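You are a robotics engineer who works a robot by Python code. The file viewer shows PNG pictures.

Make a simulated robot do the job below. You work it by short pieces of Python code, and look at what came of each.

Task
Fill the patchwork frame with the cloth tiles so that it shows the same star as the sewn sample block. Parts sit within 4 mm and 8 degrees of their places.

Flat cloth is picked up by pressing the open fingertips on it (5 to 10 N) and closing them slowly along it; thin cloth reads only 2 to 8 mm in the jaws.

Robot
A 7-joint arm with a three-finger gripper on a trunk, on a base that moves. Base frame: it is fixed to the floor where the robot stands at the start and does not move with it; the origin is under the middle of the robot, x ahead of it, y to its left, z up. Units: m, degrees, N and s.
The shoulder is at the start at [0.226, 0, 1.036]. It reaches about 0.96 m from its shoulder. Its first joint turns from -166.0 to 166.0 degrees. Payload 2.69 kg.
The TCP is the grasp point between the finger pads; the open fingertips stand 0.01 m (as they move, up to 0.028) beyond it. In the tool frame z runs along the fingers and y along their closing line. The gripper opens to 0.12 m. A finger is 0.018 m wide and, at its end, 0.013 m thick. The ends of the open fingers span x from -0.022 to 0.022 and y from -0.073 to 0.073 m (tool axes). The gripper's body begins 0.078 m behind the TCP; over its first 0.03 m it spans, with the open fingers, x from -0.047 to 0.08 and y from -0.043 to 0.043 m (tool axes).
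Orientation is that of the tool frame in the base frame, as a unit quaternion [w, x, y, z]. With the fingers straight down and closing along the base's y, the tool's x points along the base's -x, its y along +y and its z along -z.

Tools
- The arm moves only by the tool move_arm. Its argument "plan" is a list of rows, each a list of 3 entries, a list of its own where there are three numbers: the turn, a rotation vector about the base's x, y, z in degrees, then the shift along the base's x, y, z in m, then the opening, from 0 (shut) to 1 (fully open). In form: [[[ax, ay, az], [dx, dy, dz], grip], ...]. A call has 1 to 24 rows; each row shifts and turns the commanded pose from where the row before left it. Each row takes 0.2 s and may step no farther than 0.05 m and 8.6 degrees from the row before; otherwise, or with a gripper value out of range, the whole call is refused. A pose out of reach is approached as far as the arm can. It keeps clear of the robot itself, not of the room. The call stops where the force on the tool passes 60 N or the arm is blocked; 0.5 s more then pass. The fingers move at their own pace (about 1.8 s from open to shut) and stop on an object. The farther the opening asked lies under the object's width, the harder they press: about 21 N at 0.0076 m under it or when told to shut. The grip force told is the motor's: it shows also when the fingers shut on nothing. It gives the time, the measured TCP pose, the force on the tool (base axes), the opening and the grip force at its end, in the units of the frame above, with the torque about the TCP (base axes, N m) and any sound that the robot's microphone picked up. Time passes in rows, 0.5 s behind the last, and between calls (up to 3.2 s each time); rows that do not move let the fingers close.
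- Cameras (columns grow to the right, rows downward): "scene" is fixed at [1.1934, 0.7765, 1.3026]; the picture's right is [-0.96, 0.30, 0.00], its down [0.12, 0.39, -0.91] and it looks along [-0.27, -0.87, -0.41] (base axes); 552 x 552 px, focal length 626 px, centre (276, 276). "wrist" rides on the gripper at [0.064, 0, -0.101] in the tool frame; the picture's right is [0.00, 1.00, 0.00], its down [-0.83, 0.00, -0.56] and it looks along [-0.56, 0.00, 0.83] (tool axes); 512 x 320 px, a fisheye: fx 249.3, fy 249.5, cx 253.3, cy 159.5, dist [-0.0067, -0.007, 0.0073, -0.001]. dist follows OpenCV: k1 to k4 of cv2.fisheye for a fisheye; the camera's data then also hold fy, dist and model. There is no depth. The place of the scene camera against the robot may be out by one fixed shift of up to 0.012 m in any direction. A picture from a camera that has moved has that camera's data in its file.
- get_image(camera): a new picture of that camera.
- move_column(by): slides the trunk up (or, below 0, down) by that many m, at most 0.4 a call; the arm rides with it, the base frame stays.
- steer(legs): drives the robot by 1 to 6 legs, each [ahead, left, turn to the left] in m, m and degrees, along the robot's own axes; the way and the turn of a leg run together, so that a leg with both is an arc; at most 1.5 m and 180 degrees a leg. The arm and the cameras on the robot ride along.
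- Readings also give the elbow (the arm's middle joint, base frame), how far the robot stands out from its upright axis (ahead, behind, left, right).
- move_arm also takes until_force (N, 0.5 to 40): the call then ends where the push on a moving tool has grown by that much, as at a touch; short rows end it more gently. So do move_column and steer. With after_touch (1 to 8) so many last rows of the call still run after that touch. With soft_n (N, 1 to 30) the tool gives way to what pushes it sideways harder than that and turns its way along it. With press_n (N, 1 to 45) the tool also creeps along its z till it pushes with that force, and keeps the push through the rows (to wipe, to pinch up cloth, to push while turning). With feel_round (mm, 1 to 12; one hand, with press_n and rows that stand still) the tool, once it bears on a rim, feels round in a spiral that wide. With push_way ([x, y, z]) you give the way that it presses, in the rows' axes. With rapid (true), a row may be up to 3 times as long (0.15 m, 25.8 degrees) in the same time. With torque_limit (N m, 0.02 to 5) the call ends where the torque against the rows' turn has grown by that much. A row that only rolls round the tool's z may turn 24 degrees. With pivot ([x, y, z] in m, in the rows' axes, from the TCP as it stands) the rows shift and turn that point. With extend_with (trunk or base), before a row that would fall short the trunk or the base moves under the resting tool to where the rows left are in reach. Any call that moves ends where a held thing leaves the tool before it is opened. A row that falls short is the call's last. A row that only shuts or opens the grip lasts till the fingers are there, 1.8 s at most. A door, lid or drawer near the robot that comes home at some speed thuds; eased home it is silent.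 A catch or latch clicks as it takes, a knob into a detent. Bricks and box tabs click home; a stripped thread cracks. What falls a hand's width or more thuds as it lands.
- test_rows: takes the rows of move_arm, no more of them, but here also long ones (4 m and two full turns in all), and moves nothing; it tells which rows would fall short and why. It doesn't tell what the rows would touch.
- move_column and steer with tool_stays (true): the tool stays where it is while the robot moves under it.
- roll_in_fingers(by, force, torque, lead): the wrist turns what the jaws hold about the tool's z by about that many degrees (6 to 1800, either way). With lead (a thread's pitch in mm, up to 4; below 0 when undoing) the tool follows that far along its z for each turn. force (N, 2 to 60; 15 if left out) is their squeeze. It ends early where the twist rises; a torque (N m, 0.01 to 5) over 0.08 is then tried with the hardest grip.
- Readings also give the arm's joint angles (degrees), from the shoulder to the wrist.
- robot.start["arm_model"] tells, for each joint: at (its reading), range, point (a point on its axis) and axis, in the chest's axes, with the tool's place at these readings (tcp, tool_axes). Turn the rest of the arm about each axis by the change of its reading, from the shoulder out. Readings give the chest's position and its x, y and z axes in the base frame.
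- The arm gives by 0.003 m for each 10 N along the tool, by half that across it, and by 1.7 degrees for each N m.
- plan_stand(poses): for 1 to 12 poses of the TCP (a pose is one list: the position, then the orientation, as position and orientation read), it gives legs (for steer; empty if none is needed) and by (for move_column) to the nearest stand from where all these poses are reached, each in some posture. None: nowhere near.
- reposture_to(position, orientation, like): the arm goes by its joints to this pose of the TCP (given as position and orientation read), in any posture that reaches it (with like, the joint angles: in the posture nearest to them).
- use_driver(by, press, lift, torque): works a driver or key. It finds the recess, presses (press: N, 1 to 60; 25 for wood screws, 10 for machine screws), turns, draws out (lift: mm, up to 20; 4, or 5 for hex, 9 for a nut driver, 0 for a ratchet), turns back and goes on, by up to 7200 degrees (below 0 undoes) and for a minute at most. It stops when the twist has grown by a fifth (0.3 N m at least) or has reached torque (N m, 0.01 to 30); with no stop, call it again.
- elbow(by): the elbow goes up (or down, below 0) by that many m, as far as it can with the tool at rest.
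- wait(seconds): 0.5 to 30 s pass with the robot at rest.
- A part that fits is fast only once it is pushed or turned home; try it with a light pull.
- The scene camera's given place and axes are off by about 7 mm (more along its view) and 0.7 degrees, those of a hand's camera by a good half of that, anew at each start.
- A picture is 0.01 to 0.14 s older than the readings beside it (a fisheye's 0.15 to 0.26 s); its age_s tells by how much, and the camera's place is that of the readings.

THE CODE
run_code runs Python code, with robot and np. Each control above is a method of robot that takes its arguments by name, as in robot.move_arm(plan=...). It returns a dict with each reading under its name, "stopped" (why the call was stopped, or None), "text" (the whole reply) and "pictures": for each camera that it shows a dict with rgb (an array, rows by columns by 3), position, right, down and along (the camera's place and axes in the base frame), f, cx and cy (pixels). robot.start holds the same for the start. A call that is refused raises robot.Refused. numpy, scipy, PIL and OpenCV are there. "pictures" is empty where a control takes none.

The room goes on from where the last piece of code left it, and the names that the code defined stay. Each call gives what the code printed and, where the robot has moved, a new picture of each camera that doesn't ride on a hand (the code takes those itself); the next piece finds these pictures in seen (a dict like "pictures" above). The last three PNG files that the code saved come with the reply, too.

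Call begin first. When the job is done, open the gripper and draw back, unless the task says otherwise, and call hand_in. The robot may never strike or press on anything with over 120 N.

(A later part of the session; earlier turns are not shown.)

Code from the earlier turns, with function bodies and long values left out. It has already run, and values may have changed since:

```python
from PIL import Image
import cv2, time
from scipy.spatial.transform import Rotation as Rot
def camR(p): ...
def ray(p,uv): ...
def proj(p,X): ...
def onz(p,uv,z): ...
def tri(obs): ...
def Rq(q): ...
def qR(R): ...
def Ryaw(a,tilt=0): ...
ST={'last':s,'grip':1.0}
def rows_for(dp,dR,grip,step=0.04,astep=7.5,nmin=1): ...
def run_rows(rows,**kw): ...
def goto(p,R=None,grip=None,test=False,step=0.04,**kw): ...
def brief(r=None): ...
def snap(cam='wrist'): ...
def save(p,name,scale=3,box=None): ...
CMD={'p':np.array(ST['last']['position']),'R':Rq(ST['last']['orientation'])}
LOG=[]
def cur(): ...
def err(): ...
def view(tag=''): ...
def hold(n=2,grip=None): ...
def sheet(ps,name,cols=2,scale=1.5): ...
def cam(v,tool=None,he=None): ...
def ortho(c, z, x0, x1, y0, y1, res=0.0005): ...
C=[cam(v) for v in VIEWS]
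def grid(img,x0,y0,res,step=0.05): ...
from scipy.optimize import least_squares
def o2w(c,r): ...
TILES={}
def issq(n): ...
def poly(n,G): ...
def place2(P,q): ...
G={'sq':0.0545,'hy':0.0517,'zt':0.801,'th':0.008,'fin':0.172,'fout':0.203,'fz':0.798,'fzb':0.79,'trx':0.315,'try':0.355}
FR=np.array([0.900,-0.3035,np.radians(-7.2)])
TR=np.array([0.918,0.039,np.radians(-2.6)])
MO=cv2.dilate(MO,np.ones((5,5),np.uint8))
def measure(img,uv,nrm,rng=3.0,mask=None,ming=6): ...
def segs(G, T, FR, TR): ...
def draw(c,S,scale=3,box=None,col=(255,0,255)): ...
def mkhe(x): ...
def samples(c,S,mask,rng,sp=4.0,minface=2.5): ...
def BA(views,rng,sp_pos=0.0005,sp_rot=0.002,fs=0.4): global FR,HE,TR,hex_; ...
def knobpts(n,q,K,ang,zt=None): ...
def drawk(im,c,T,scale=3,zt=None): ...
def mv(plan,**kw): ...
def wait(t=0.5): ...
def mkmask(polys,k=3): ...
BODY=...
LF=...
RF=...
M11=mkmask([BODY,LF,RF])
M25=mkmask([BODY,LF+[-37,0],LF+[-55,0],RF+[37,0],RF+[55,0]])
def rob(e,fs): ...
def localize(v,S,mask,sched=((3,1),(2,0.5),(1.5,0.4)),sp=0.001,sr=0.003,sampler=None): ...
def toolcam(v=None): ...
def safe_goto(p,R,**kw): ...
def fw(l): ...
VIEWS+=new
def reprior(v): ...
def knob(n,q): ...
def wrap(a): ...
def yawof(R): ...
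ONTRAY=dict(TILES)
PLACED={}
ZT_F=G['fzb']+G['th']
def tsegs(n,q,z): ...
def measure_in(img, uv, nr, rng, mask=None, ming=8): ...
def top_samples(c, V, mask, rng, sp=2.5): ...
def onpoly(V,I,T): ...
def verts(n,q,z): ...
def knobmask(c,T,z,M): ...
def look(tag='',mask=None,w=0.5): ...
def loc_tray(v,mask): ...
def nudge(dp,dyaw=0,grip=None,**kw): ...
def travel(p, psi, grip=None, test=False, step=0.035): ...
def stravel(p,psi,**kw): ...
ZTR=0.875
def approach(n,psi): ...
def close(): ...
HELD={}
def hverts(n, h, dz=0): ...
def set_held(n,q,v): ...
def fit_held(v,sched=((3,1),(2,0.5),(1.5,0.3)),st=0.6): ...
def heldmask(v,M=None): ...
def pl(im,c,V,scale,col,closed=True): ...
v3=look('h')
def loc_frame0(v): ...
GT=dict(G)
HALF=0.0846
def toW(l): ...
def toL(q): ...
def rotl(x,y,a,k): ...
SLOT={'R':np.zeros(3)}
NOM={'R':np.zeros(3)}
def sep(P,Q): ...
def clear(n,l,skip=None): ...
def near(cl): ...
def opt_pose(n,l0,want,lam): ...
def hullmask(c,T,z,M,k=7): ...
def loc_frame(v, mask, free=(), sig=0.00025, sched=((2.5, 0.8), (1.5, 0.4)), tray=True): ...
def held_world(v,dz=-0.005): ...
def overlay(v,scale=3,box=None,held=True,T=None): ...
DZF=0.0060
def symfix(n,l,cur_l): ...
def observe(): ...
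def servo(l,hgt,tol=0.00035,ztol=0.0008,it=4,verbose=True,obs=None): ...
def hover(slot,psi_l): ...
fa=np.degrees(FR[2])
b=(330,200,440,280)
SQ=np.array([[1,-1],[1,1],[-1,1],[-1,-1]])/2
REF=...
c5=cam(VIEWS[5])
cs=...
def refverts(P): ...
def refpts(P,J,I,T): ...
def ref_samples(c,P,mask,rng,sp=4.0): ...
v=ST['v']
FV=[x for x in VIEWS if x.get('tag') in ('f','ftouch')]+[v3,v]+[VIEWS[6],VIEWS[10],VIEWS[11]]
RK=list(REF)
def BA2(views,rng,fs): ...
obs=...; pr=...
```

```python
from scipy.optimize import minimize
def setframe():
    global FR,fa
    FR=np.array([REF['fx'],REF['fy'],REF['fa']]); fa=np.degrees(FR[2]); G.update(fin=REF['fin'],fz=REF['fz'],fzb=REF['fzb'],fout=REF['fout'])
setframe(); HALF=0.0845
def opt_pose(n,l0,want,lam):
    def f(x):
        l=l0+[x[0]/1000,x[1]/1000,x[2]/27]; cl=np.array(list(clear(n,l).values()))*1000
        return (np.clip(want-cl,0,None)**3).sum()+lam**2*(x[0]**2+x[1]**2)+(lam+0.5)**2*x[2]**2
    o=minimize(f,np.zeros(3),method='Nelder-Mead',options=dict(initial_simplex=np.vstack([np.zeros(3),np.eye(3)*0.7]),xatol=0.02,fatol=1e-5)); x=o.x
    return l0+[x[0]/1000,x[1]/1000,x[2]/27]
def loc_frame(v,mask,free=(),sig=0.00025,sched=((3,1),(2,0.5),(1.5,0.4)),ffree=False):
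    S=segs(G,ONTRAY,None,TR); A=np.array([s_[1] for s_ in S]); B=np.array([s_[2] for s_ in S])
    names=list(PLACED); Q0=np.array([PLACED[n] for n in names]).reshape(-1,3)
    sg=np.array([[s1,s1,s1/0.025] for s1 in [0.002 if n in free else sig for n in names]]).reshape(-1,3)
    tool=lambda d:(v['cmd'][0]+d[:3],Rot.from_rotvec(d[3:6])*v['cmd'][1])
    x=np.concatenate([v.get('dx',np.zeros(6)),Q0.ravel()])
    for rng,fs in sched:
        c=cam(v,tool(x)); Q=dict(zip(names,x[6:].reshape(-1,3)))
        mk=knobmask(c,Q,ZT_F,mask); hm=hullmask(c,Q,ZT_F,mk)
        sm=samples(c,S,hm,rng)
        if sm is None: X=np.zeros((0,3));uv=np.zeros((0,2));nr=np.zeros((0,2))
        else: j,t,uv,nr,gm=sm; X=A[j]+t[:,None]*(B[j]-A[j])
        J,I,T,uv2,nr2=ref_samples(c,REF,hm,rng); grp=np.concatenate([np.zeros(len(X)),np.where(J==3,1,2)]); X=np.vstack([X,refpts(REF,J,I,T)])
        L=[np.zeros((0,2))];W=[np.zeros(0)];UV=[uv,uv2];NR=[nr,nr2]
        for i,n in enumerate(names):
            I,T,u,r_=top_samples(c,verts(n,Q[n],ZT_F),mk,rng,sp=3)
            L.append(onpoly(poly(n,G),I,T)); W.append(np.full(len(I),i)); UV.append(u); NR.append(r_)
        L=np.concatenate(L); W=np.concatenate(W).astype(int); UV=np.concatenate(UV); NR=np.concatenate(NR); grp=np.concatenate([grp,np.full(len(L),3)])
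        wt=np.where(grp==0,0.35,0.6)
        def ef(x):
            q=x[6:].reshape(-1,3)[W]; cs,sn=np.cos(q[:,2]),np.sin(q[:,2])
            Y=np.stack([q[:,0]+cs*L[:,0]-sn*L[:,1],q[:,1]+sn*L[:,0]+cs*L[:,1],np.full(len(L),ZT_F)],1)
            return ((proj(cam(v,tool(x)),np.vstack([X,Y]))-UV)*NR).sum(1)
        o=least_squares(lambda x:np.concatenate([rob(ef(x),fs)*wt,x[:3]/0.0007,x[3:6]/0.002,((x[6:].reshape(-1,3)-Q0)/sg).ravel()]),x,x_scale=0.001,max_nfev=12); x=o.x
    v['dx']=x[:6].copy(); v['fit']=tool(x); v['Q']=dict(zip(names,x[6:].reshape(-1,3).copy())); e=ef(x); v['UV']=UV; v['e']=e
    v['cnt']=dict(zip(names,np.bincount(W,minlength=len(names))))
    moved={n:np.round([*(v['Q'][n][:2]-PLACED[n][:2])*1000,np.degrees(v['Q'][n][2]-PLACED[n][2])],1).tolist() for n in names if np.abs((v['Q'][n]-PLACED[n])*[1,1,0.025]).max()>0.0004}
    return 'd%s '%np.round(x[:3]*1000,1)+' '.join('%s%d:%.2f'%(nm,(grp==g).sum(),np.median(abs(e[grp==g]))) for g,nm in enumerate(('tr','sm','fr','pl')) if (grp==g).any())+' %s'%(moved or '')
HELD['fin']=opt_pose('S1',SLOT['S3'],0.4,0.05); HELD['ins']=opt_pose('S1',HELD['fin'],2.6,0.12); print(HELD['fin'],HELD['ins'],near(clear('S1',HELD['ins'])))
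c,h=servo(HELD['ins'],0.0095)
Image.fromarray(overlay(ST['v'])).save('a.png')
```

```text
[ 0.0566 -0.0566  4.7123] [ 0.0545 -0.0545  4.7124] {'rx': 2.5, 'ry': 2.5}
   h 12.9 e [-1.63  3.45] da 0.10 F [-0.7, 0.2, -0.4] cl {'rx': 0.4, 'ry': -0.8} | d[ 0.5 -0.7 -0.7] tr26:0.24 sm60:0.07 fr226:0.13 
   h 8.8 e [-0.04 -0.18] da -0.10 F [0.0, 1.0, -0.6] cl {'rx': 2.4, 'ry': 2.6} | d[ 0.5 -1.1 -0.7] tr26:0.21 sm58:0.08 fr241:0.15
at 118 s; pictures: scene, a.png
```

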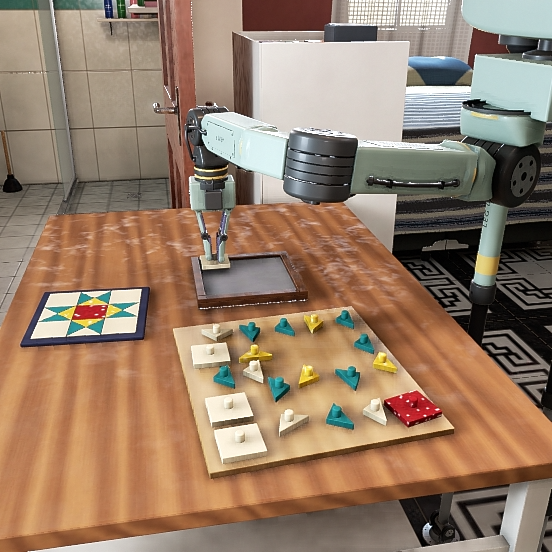

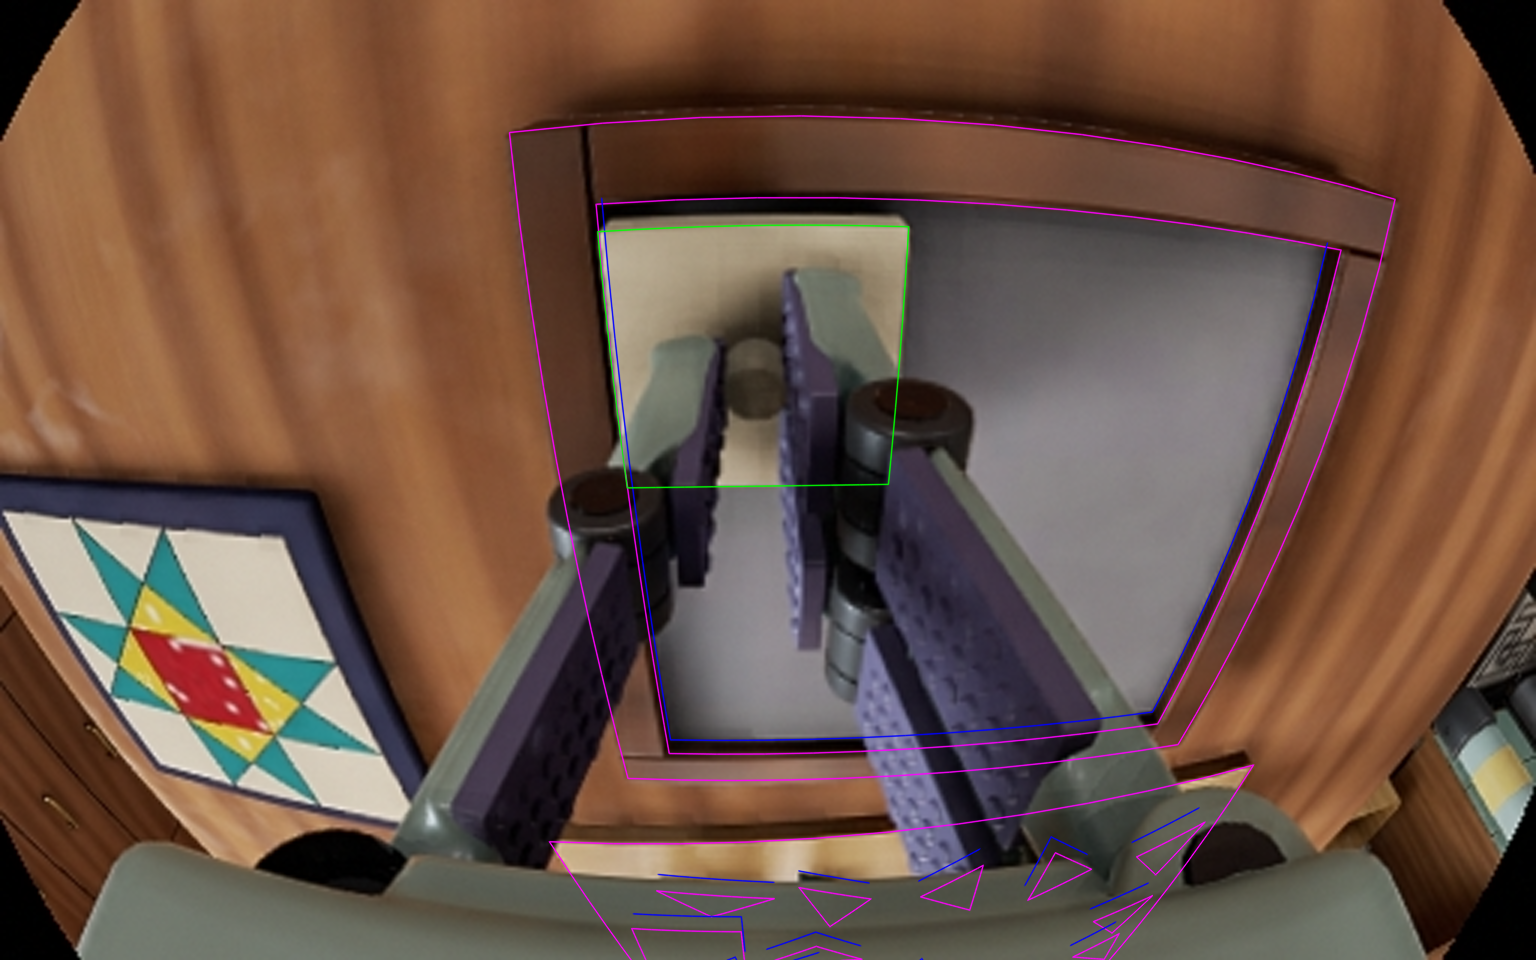

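```python
def down(d,step=0.0015,f=3):
    n=int(np.ceil(d/step)); return mv([[[0,0,0],[0,0,-d/n],ST['grip']]]*n,until_force=f)
def insert(c,h):
    n=HELD['n']
    r=down(h-0.0025)
    if r['stopped']:
        c,h=observe(); print('  early touch at h %.1f'%(h*1000),near(clear(n,c)),ST['s'])
        if h>0.0015: raise RuntimeError('early touch')
    c,h=servo(HELD['fin'],0.002,tol=0.0004,ztol=0.0015,it=3)
    r=down(max(h,0)+0.002,step=0.001,f=2.5)
    c,h=observe(); e=symfix(n,HELD['fin'],c)-c
    print('  down: h %.1f e %s da %.1f F %s'%(h*1000,np.round(e[:2]*1000,2),np.degrees(e[2]),ST['last']['force']),near(clear(n,c)),ST['s'])
    return c,h
M17=mkmask([BODY,LF+[-10,0],LF+[-22,0],RF+[10,0],RF+[22,0]])
WHERE={}
def release(c):
    n=HELD['n']; slot=HELD['slot']
    mv([[[0,0,0],[0,0,0],0.135]]); wait(0.5)
    PLACED[n]=toW(c); WHERE[n]=slot; HELD.clear()
    r=mv([[[0,0,0],[0,0,0.004],0.135]]*4); 
    # back off toward the camera's far side so that the tile is seen clear of the fingers
    psi=np.radians(yawof(CMD['R'])); nudge([0.025*np.cos(psi),0.025*np.sin(psi),0.012])
    v=look('r'); print('  after',loc_frame(v,M17,free=[n]),v['cnt'][n]); PLACED.update(v['Q']); ST['v']=v
    l=toL(PLACED[n]); e=l-symfix(n,NOM[slot],l); print('  placed',n,slot,'off nominal',np.round(e[:2]*1000,1),round(np.degrees(e[2]),1),near(clear(n,l)))
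c,h=insert(c,h); brief()
Image.fromarray(overlay(ST['v'],6,(160,30,400,200))).save('a.png')
```

```text
h 2.0 e [ 2.02 -1.55] da -0.10 F [-0.8, 0.0, 0.0] cl {'rx': 2.5, 'ry': 1.6} | d[ 0.8 -0.2 -0. ] tr23:0.26 sm51:0.06 fr244:0.17 
   h 2.0 e [-0.07 -1.  ] da -0.18 F [-0.3, 0.8, -0.3] cl {'rx': 0.4, 'ry': 1.3} | d[-0.9  0.9  0.3] tr23:0.22 sm51:0.10 fr243:0.15 
   h 3.0 e [ 0.34 -0.08] da -0.21 F [-1.3, -0.1, -1.0] cl {'rx': 0.6, 'ry': 0.3} | d[ 0.5 -0.2  0. ] tr23:0.29 sm53:0.06 fr236:0.16 
STOPPED: stopped in row 5: the force on the tool changed by as much as was asked; the commanded pos
  down: h 0.4 e [-0.37 -0.09] da -0.2 F [-0.4, 0.3, -0.3] {'rx': -0.1, 'ry': 0.4} ('held xyz [ -1.06   0.41 -31.73] rpy [ -0.09  -0.18 -88.9 ] n [27  8 16 51] med 0.11', 'd[ 0.2 -0.5 -0.6] tr20:0.18 sm49:0.10 fr244:0.17 ')
t 124.2 p [0.9533, -0.366, 0.8352] ypr [81.6  0.   0.2] F [-0.4, 0.3, -0.3] w 0.0113 ff 14.7 J [-18.4, 97.9, 91.1, 101.2, 82.4, 87.4, 15.4] elb [0.8703, -0.0122, 1.0811]
at 124 s; pictures: scene, a.png
```

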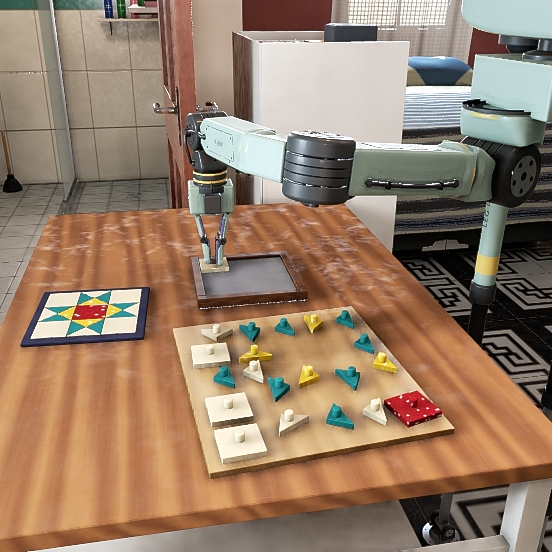

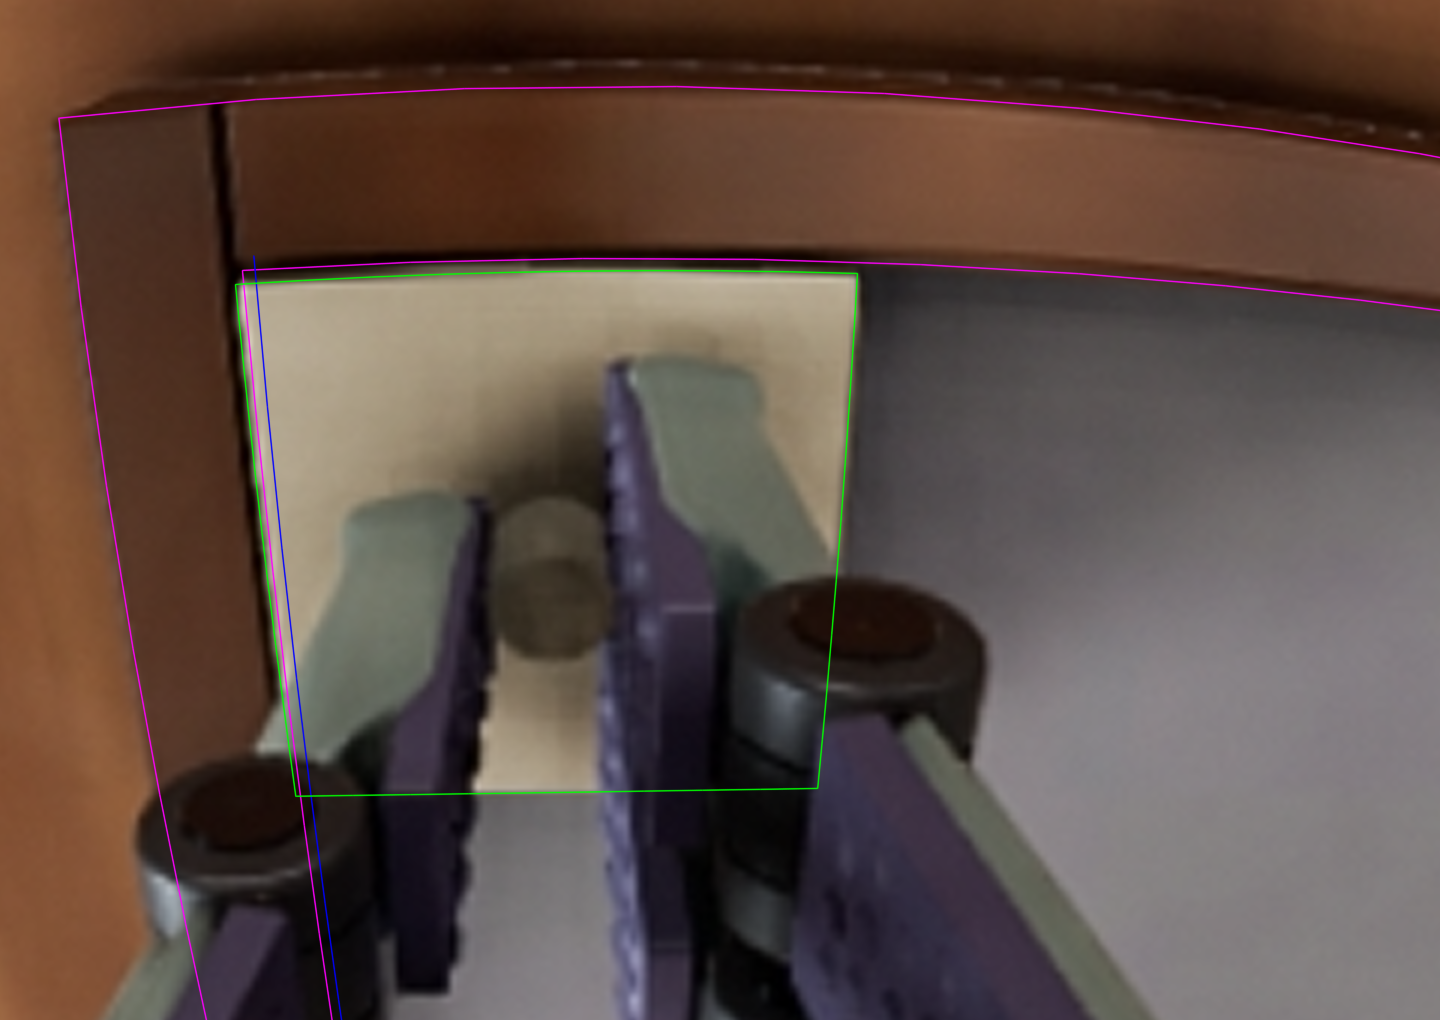

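```python
release(c); Image.fromarray(overlay(ST['v'])).save('a.png')
ZG=0.8291
def pick(n,psi0):
    # psi0: wished tool yaw; the grip is squared to the tile (k*90 degrees from its own axis)
    q=ONTRAY[n]; a=np.degrees(q[2]); psi=psi0+((a-psi0+45)%90-45); kx=knob(n,q)
    if CMD['p'][2]<ZTR-0.005: nudge([0,0,ZTR-CMD['p'][2]])
    stravel([*kx,ZTR],psi,grip=0.2)
    nudge(np.array([*kx,0.845])-np.array(ST['last']['position']))
    for i in range(5):
        v=look('p',M25); L=loc_tray(v,M25); p=v['fit'][0]; e=np.array([*kx,ZG])-p
        if i>0 and np.abs(e[:2]).max()<0.0012 and -0.001<e[2]<0.0013: break
        if np.abs(e[:2]).max()>0.003: e[2]=0
        r=nudge(e,**({'until_force':5} if e[2]<-0.003 else {}))
    # the tile's own pose in this view
    c=cam(v); qq=q.copy()
    for rng in (2.5,1.5):
        I,T,uv,nr=top_samples(c,verts(n,qq,G['zt']),M25,rng,sp=2)
        qq=least_squares(lambda z:np.concatenate([rob(((proj(c,onpoly(verts(n,z,G['zt']),I,T))-uv)*nr).sum(1),0.4),(z-q)/[0.001,0.001,0.03]]),qq,x_scale=0.001).x
    print('pick',n,'psi %.1f'%psi,'e',np.round(e*1000,1),L['med'],'tile shift',np.round((qq-q)*[1000,1000,57.3],1),'j7',ST['last']['joint angles'][6])
    assert np.abs(e).max()<0.002
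    r=close(); del ONTRAY[n]; v1=look('g',M11); set_held(n,qq,v); loc_tray(v1,heldmask(v1)); set_held(n,qq,v1); HELD['h0'][1]=0.0003
    print(' ',r['width'],fit_held(v1))
    assert 0.009<ST['last']['width']<0.013
    mv([[[0,0,0],[0,0,0.005],0.0]]*3+[[[0,0,0],[0,0,0.016],0.0]]*2)
    v2=look('g'); print(' ',ST['last']['width'],fit_held(v2)); ST['v']=v2
pick('S2',83)
c,h=hover('S0',90)
Image.fromarray(overlay(ST['v'])).save('b.png')
```

```text
after d[ 0.3 -0.2  0.7] tr61:0.19 sm70:0.08 fr261:0.10 pl97:0.08  97
  placed S1 S3 off nominal [ 1.  -0.8] 0.1 {'rx': -0.1, 'ry': 0.1}
pick S2 psi 83.0 e [-0.4  0.2 -0.7] 0.21 tile shift [0.1 0.  0. ] j7 52.9
  0.0099 held xyz [  0.01   0.69 -33.38] rpy [  0.04  -0.06 -87.75] n [25  8 16 51] med 0.10
  0.0099 held xyz [  0.07   0.62 -33.46] rpy [  0.1    0.02 -87.47] n [22  8 15 51] med 0.15
 slot S0 final [56.6 56.6] {'rx': 0.4, 'ry': 0.4} insert [54.7 54.7] -0.0 {'rx': 2.3, 'ry': 2.3}
   h 15.2 e [-0.26  0.5 ] da -0.27 F [0.5, -0.4, 0.3] cl {'rx': 1.8, 'ry': 2.6} | d[-0.5 -0.1 -1.2] tr129:0.21 sm63:0.15 fr219:0.13 
   h 12.1 e [-0.49 -0.44] da 0.30 F [-0.2, -0.6, 0.5] cl {'rx': 1.7, 'ry': 1.6} | d[-0.  -0.4 -1.3] tr128:0.21 sm63:0.13 fr223:0.14 
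   h 12.1 e [0.78 0.08] da 0.21 F [-0.2, 0.4, -0.2] cl {'rx': 2.9, 'ry': 2.3} | d[ 0.7 -0.5  0.2] tr126:0.21 sm62:0.11 fr225:0.12 
   h 11.9 e [-0.1   0.35] da 0.25 F [-0.3, -0.3, -0.2] cl {'rx': 2.0, 'ry': 2.5} | d[ 1.6 -1.  -0.6] tr129:0.23 sm62:0.10 fr224:0.12 
   h 13.2 e [-0.41 -0.57] da 0.22 F [-0.3, -0.4, 0.9] cl {'rx': 1.8, 'ry': 1.5} | d[-0.8 -1.1 -0.2] tr125:0.20 sm63:0.15 fr219:0.13 
  held xyz [  0.01   0.8  -33.41] rpy [  0.    -0.06 -87.49] n [25  9 16 51] med 0.13
at 146 s; pictures: scene, a.png, b.png
```

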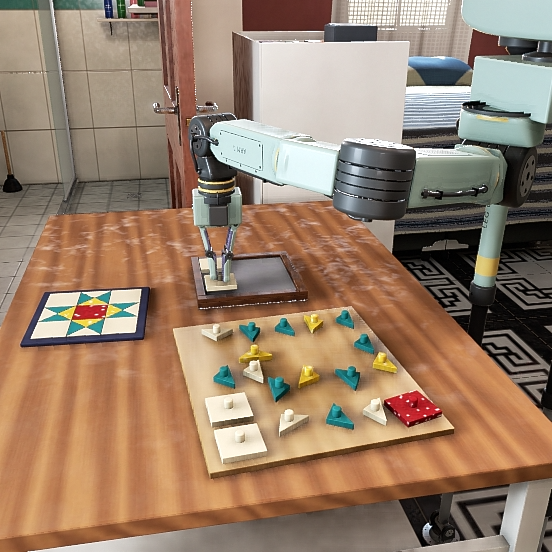

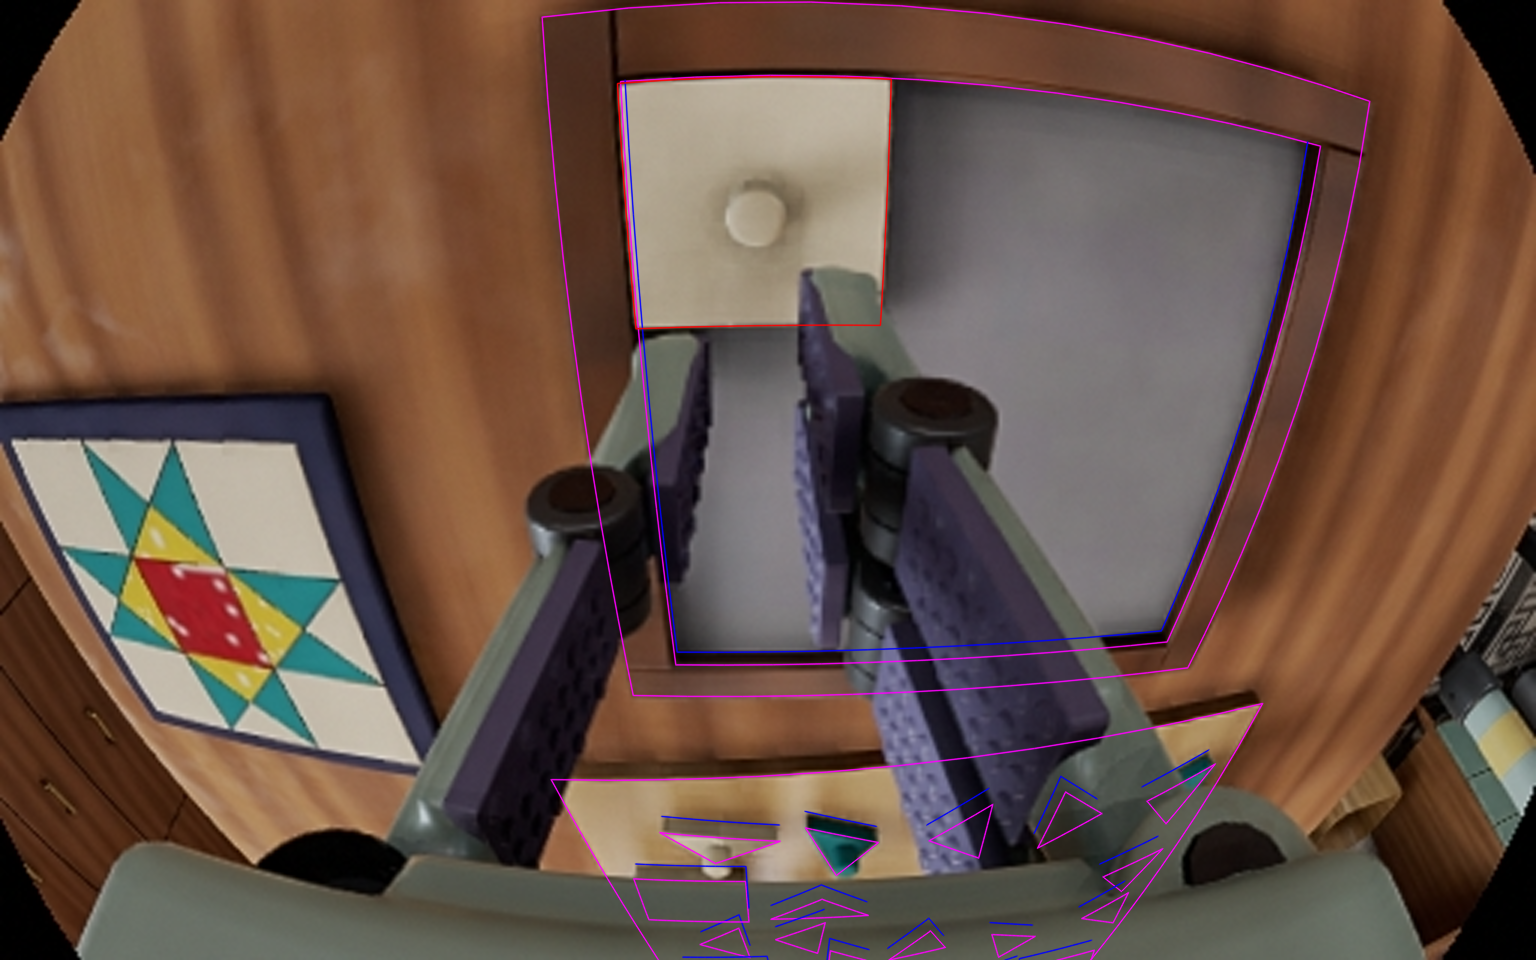

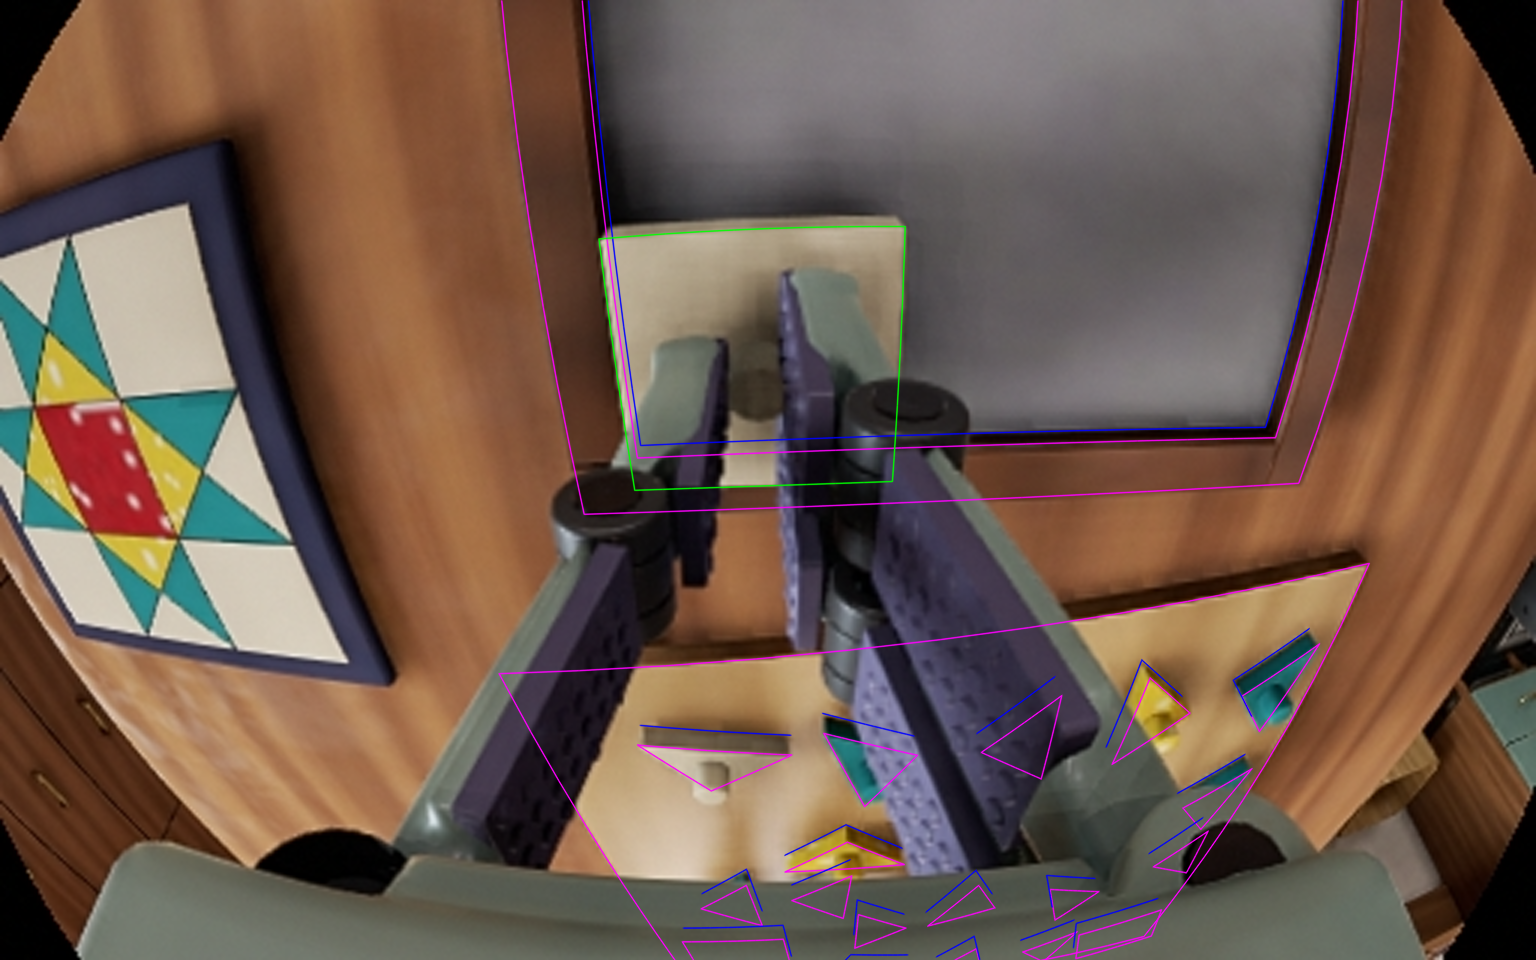

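```python
def servo(l,hgt,tol=0.0005,ztol=0.0012,it=5,verbose=True,obs=None,okcl=None):
    n=HELD['n']
    for i in range(it+1):
        c,h=obs if (obs is not None and i==0) else observe()
        t=symfix(n,l,c); e=toW(t)[:2]-toW(c)[:2]; da=np.degrees(t[2]-c[2]); F=ST['last']['force']; cl=clear(n,c)
        good=(np.linalg.norm(e)<tol or (okcl and min(cl.values())>okcl and np.linalg.norm(e)<2*tol)) and abs(da)<0.6 and abs(h-hgt)<ztol
        if verbose and (good or i==it or i==0): print('   it%d h %.1f e %s da %.2f F %s cl %s | %s'%(i,h*1000,np.round(e*1000,2),da,F,near(cl),ST['s'][1]))
        if good or i==it: return c,h
        g=1.0 if np.linalg.norm(e)>0.0015 else 0.7
        p=ST['v']['fit'][0][:2]; cw=toW(c)[:2]; a=np.radians(da) if abs(da)>0.3 else 0
        e2=g*e-a*np.array([-(cw-p)[1],(cw-p)[0]]); dz=hgt-h; dz*=1 if abs(dz)>0.0015 else 0.6
        r=nudge([e2[0],e2[1],dz],np.degrees(a))
        if r['stopped']: raise RuntimeError('stopped')
def finish(c,h,tol=0.001):
    c,h=insert(c,h); e=symfix(HELD['n'],HELD['fin'],c)-c
    if h>0.0012 or np.linalg.norm(e[:2])>tol or abs(np.degrees(e[2]))>1.5: raise RuntimeError('not seated as planned')
    release(c)
finish(c,h); Image.fromarray(overlay(ST['v'])).save('a.png')
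pick('S3',87); c,h=hover('S2',90); finish(c,h); Image.fromarray(overlay(ST['v'])).save('b.png')
```

```text
it0 h 3.1 e [2.24 0.8 ] da 0.36 F [-0.6, 0.0, -0.7] cl {'rx': 2.3, 'ry': 1.3} | d[ 0.4 -0.1  0.4] tr130:0.20 sm63:0.10 fr243:0.16 
   it1 h 2.1 e [0.05 0.36] da -0.20 F [-0.7, -0.2, -0.6] cl {'rx': 0.3, 'ry': 0.7} | d[-0.1  0.2 -0.7] tr124:0.23 sm64:0.14 fr241:0.15 
STOPPED: stopped in row 5: the force on the tool changed by as much as was asked; the commanded pos
  down: h 0.4 e [0.24 1.31] da -0.3 F [0.3, 0.0, -0.5] {'rx': 0.5, 'ry': 1.6} ('held xyz [  0.03   0.76 -33.34] rpy [ -0.11  -0.04 -87.5 ] n [25  9 16 51] med 0.11', 'd[-0.4 -0.6  0.2] tr118:0.22 sm63:0.11 fr244:0.15 ')
Traceback (most recent call last):
  File "code33", line 19, in <module>
    finish(c,h); Image.fromarray(overlay(ST['v'])).save('a.png')
    ~~~~~~^^^^^
  File "code33", line 17, in finish
    if h>0.0012 or np.linalg.norm(e[:2])>tol or abs(np.degrees(e[2]))>1.5: raise RuntimeError('not seated as planned')
                                                                           ^^^^^^^^^^^^^^^^^^^^^^^^^^^^^^^^^^^^^^^^^^^
RuntimeError: not seated as planned
at 151 s; pictures: scene
```

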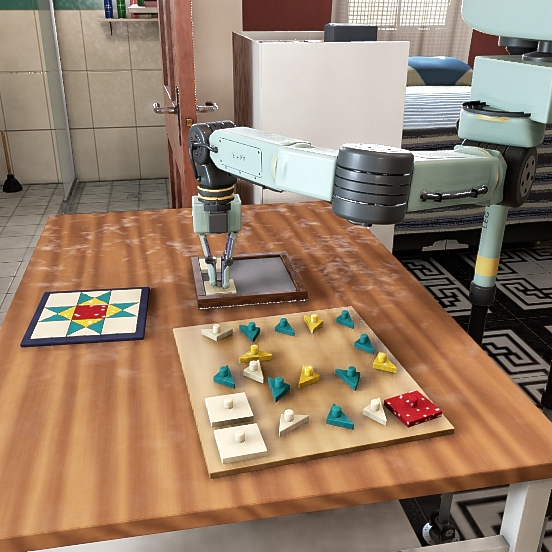

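```python
def seat(obs=None,tol=0.00045):
    c,h=servo(HELD['fin'],0.0006,tol=tol,ztol=0.0007,it=7,obs=obs)
    e=symfix(HELD['n'],HELD['fin'],c)-c
    if h>0.0015 or np.linalg.norm(e[:2])>0.0008 or abs(np.degrees(e[2]))>1.5: raise RuntimeError('not seated as planned')
    return c,h
def finish(c,h):
    n=HELD['n']; r=down(h+0.002,step=0.0015,f=2.5); c,h=observe()
    print('  down: h %.1f F %s'%(h*1000,ST['last']['force']),near(clear(n,c)),ST['s'][0])
    if h>0.0015: raise RuntimeError('early touch')
    c,h=seat((c,h)); release(c)
c,h=seat(); release(c); Image.fromarray(overlay(ST['v'])).save('a.png')
pick('S3',87); c,h=hover('S2',90); finish(c,h); Image.fromarray(overlay(ST['v'])).save('b.png')
```

```text
it0 h 0.5 e [0.36 1.3 ] da -0.27 F [0.7, 0.9, 0.9] cl {'rx': 0.4, 'ry': 1.6} | d[-0.4 -0.6  0.2] tr121:0.23 sm63:0.15 fr245:0.14 
   it7 h 0.4 e [0.69 0.21] da -0.31 F [0.4, 0.0, 0.0] cl {'rx': 0.9, 'ry': 0.5} | d[ 0.5 -1.3  0.4] tr125:0.23 sm62:0.14 fr236:0.13 
  after d[ 0.3 -1.  -0. ] tr183:0.21 sm64:0.19 fr177:0.11 pl93:0.06 {'S2': [-0.1, -0.3, -1.0]} 93
  placed S2 S0 off nominal [-0.1  0. ] -0.7 {'rx': 0.8, 'ry': 0.7}
pick S3 psi 86.8 e [ 1.   0.2 -0.3] 0.23 tile shift [ 0.2 -0.   0. ] j7 68.3
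  0.0098 held xyz [ -0.13   0.57 -32.97] rpy [ -0.28  -0.04 -87.48] n [26  8 16 51] med 0.08
  0.0098 held xyz [ -0.12   0.43 -33.13] rpy [ -0.2    0.   -87.28] n [24  9 16 51] med 0.14
 slot S2 final [-56.6 -56.6] {'rx': 0.4, 'ry': 0.4} insert [-54.7 -54.7] 0.0 {'rx': 2.3, 'ry': 2.3}
   it0 h 15.7 e [ 1.5  -2.56] da -0.05 F [-0.3, 0.0, -0.8] cl {'rx': 0.4} | d[-0.3 -0.3  0.4] tr42:0.26 sm26:0.14 fr171:0.30 pl122:0.16 
   it4 h 12.7 e [0.1  0.33] da -0.06 F [-0.7, 0.9, -0.2] cl {'rx': 2.2, 'ry': 1.9} | d[ 0.  -0.4  0.1] tr40:0.20 sm25:0.12 fr175:0.25 pl119:0.12 
  held xyz [ -0.09   0.71 -32.88] rpy [ -0.35  -0.15 -87.29] n [25  7 16 51] med 0.09
STOPPED: stopped in row 10: the force on the tool changed by as much as was asked; the commanded po
  down: h 0.4 F [0.1, -0.3, -0.3] {'rx': 1.9, 'ry': 1.0} held xyz [ -0.01   0.68 -33.  ] rpy [ -0.33  -0.09 -87.29] n [25  8 16 51] med 0.11
   it0 h 0.4 e [-1.57 -0.42] da -0.09 F [0.1, -0.3, -0.3] cl {'rx': 1.9, 'ry': 1.0} | d[0.2 0.4 0.2] tr31:0.11 sm23:0.17 fr164:0.26 pl121:0.12 
   it7 h 0.6 e [0.68 0.16] da -0.08 F [0.8, 0.4, -0.6] cl {'rx': -0.3, 'ry': 0.1} | d[ 0.7 -0.6 -0.2] tr28:0.16 sm22:0.14 fr156:0.23 pl117:0.10 
  after d[-0.7 -1.1 -0.8] tr65:0.24 sm33:0.05 fr200:0.23 pl219:0.09  87
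  placed S3 S2 off nominal [-1.2 -0.7] -0.1 {'rx': -0.2, 'ry': 0.3}
at 196 s; pictures: scene, a.png, b.png
```

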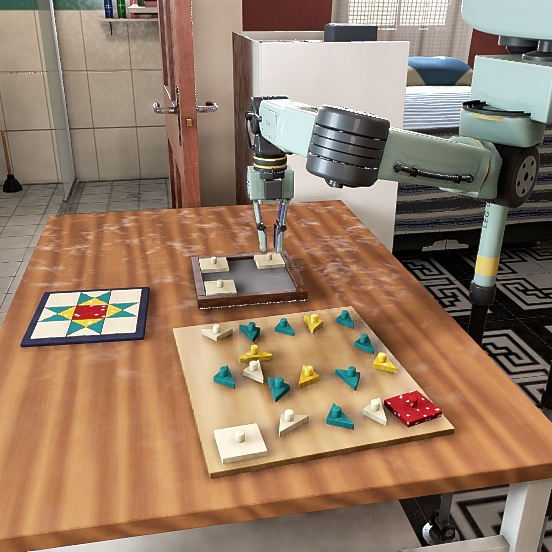

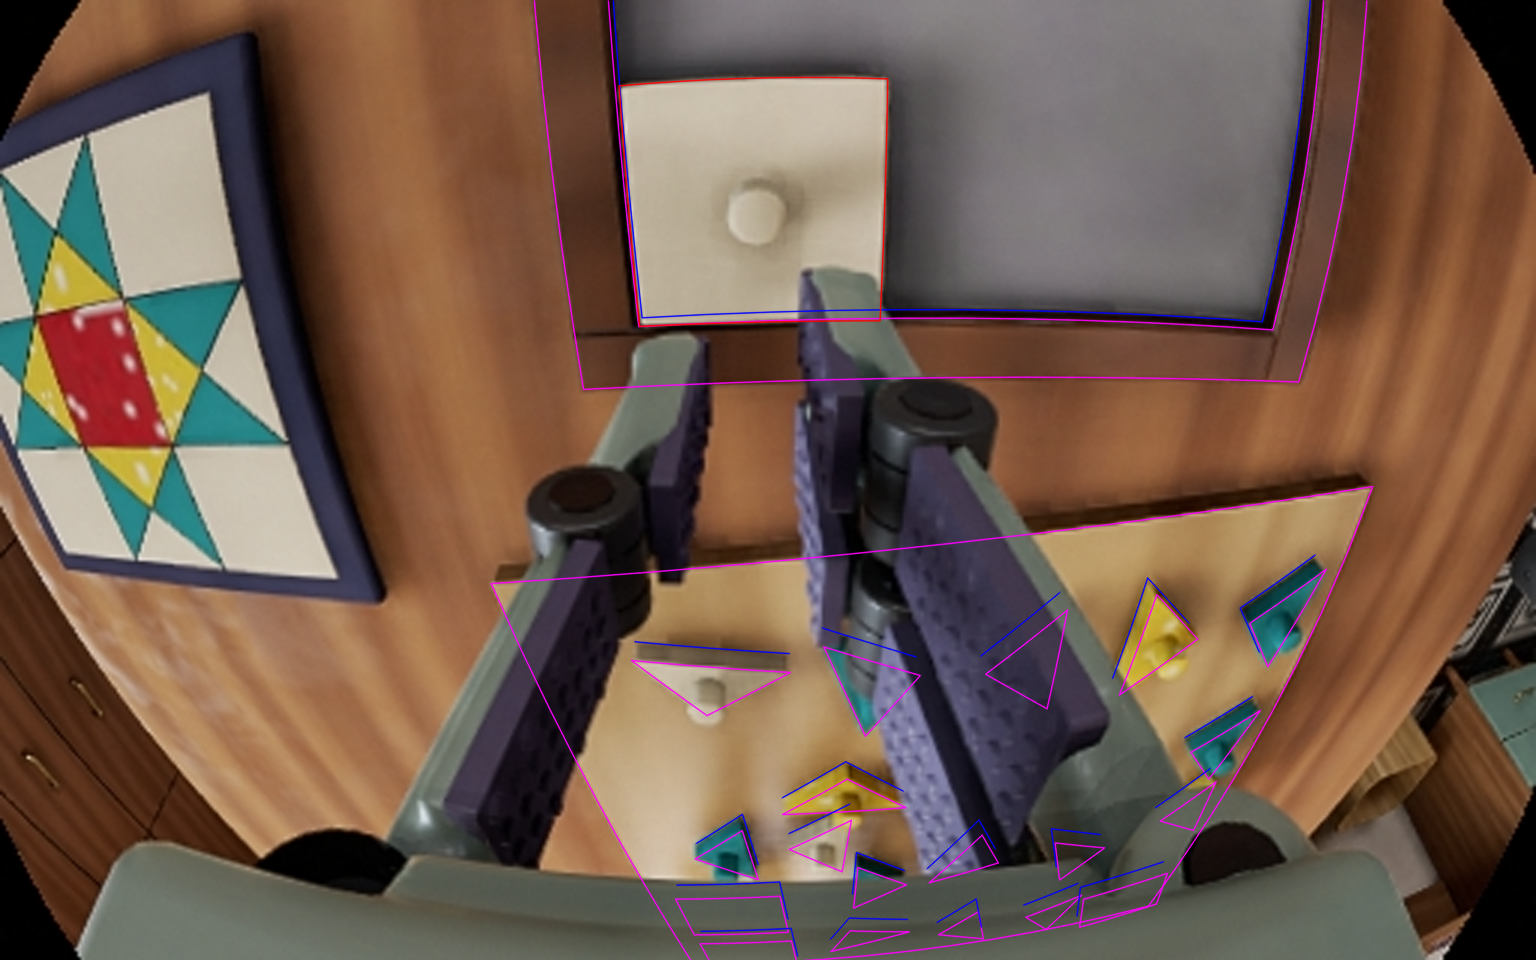

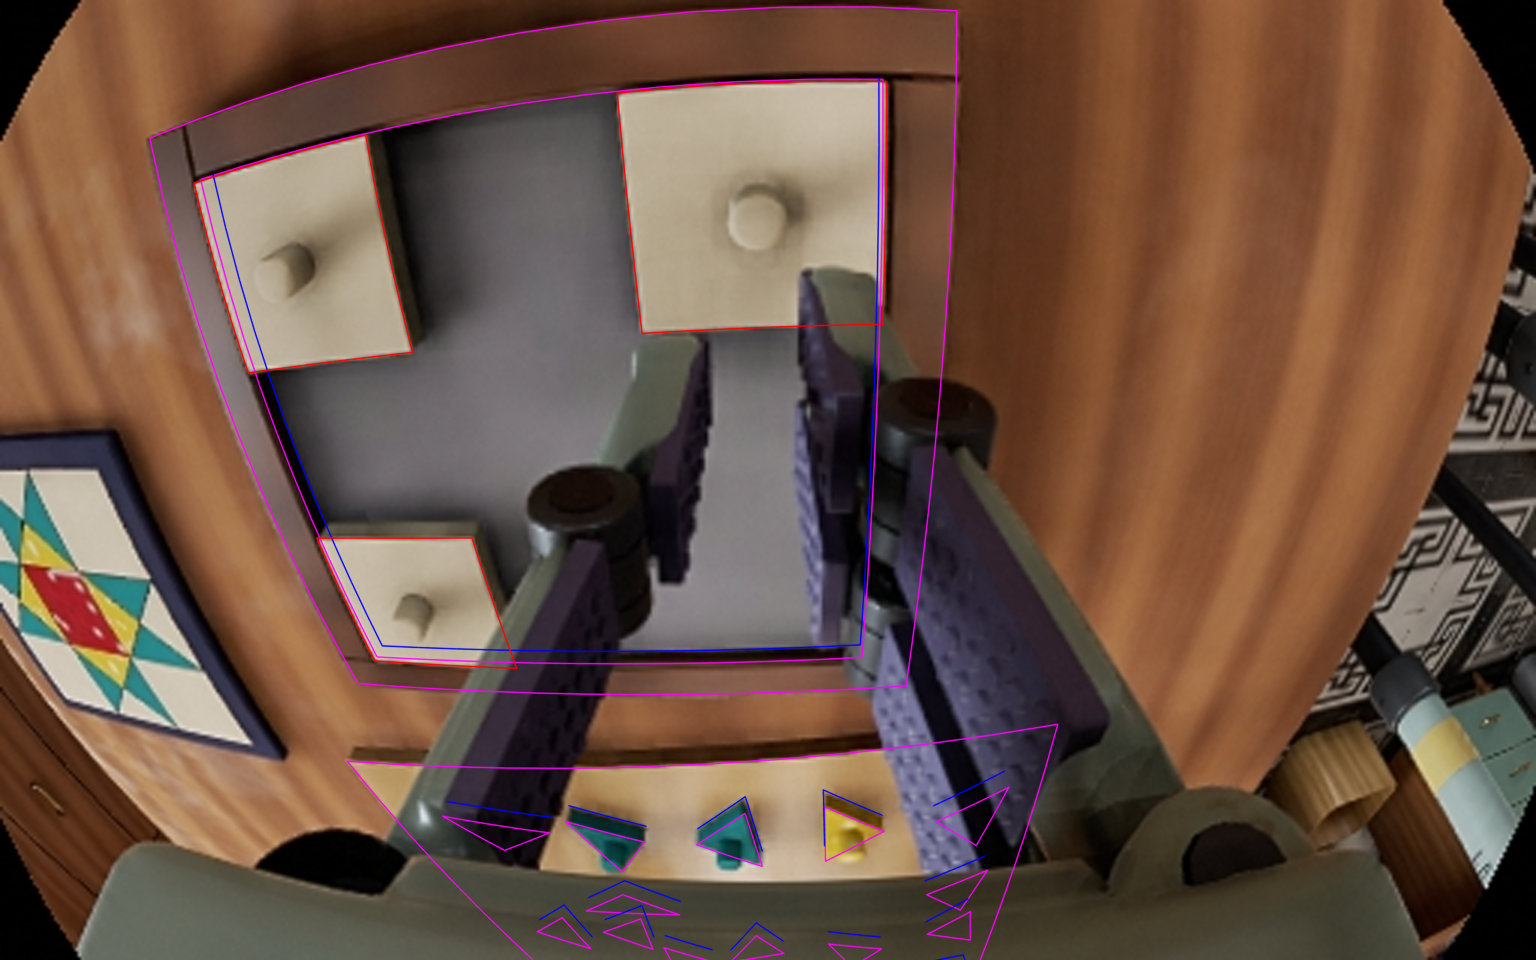

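```python
prev=None
for l in LOG[-20:]:
    print(np.round((l[0]-prev)*1000,2) if prev is not None else '',np.round((np.array(l[2]['position'])-[0.8,-0.3,0.8])*1000,1),np.round((np.array(l[2]['position'])-l[0])*1000,1),l[2]['force'],l[2]['time_s']); prev=l[0]
OBS=[]
_observe=observe
def observe():
    c,h=_observe(); OBS.append((CMD['p'].copy(),ST['v']['fit'][0].copy(),np.array(ST['last']['position']),h,ST['last']['force'])); return c,h
```

```text
[238.7 403.8  30.3] [-1.6  0.7 -0.2] [-0.2, -0.6, 0.0] 168.5
[0. 0. 0.] [238.7 403.6  30.3] [-1.6  0.5 -0.2] [0.8, 0.1, 0.3] 171.6
[ 0.  0. 47.] [236.3 402.4  78.5] [-4.  -0.7  1. ] [0.2, 0.4, -0.4] 173.5
[-197.53 -454.5    -2.46] [ 42.3 -52.6  75.1] [-0.5 -1.2  0.1] [-0.2, 0.6, -0.6] 177.5
[  0.48   1.2  -23.45] [ 41.8 -48.9  50.6] [-1.5  1.3 -1. ] [0.8, -0.5, -0.1] 178.5
[ 1.5  -2.56 -3.17] [ 42.7 -53.2  47.3] [-2.1 -0.4 -1.1] [-0.2, -1.0, 0.2] 179.6
[0.06 0.38 0.36] [ 42.9 -53.3  47.1] [-1.9 -0.9 -1.6] [-0.9, 0.1, 0.3] 180.3
[0.1  0.34 0.39] [ 43.5 -51.   48.7] [-1.4  1.  -0.4] [0.4, 0.5, 0.0] 181.2
[-0.08 -0.37 -0.24] [ 42.9 -51.6  48. ] [-2.   0.8 -0.9] [-0.1, -0.2, -0.3] 182.2
[  0.    0.  -13.2] [ 42.4 -53.3  35.7] [-2.5 -0.9  0. ] [-1.6, 0.1, 1.0] 185.2
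[-1.57 -0.42  0.12] [ 41.7 -53.   35.3] [-1.6 -0.2 -0.5] [-0.1, 0.5, 0.2] 186.1
[-0.44 -0.51  0.17] [ 40.5 -53.8  36. ] [-2.3 -0.5  0. ] [-0.8, 1.7, 0.1] 187.2
[0.34 0.13 0.09] [ 40.5 -53.8  35.9] [-2.7 -0.6 -0.2] [0.3, 0.9, -0.1] 188.0
[0.37 0.15 0.09] [ 40.6 -53.5  35.8] [-2.9 -0.4 -0.4] [-0.1, -0.1, 0.6] 188.9
[-0.37 -0.3   0.09] [ 41.1 -53.9  37.7] [-2.1 -0.5  1.4] [0.6, 1.2, 0.2] 189.9
[-0.13  0.37 -0.62] [ 42.3 -53.   36.4] [-0.7 -0.   0.8] [-0.1, 0.0, -0.6] 190.9
[-0.57 -0.37  0.11] [ 39.6 -52.8  36.3] [-2.9  0.6  0.5] [0.4, -0.8, 0.4] 191.8
[0. 0. 0.] [ 39.6 -52.8  36.7] [-2.9  0.6  0.9] [-0.4, -0.9, -0.6] 192.9
[ 0.  0. 16.] [ 41.4 -53.2  53.5] [-1.1  0.2  1.7] [0.1, 0.2, 0.2] 194.5
[ 4.36 24.62 12.  ] [ 45.1 -29.   64.3] [-1.7 -0.3  0.5] [0.9, 0.5, 0.4] 195.5
at 196 s; pictures: none, as the robot has not moved
```

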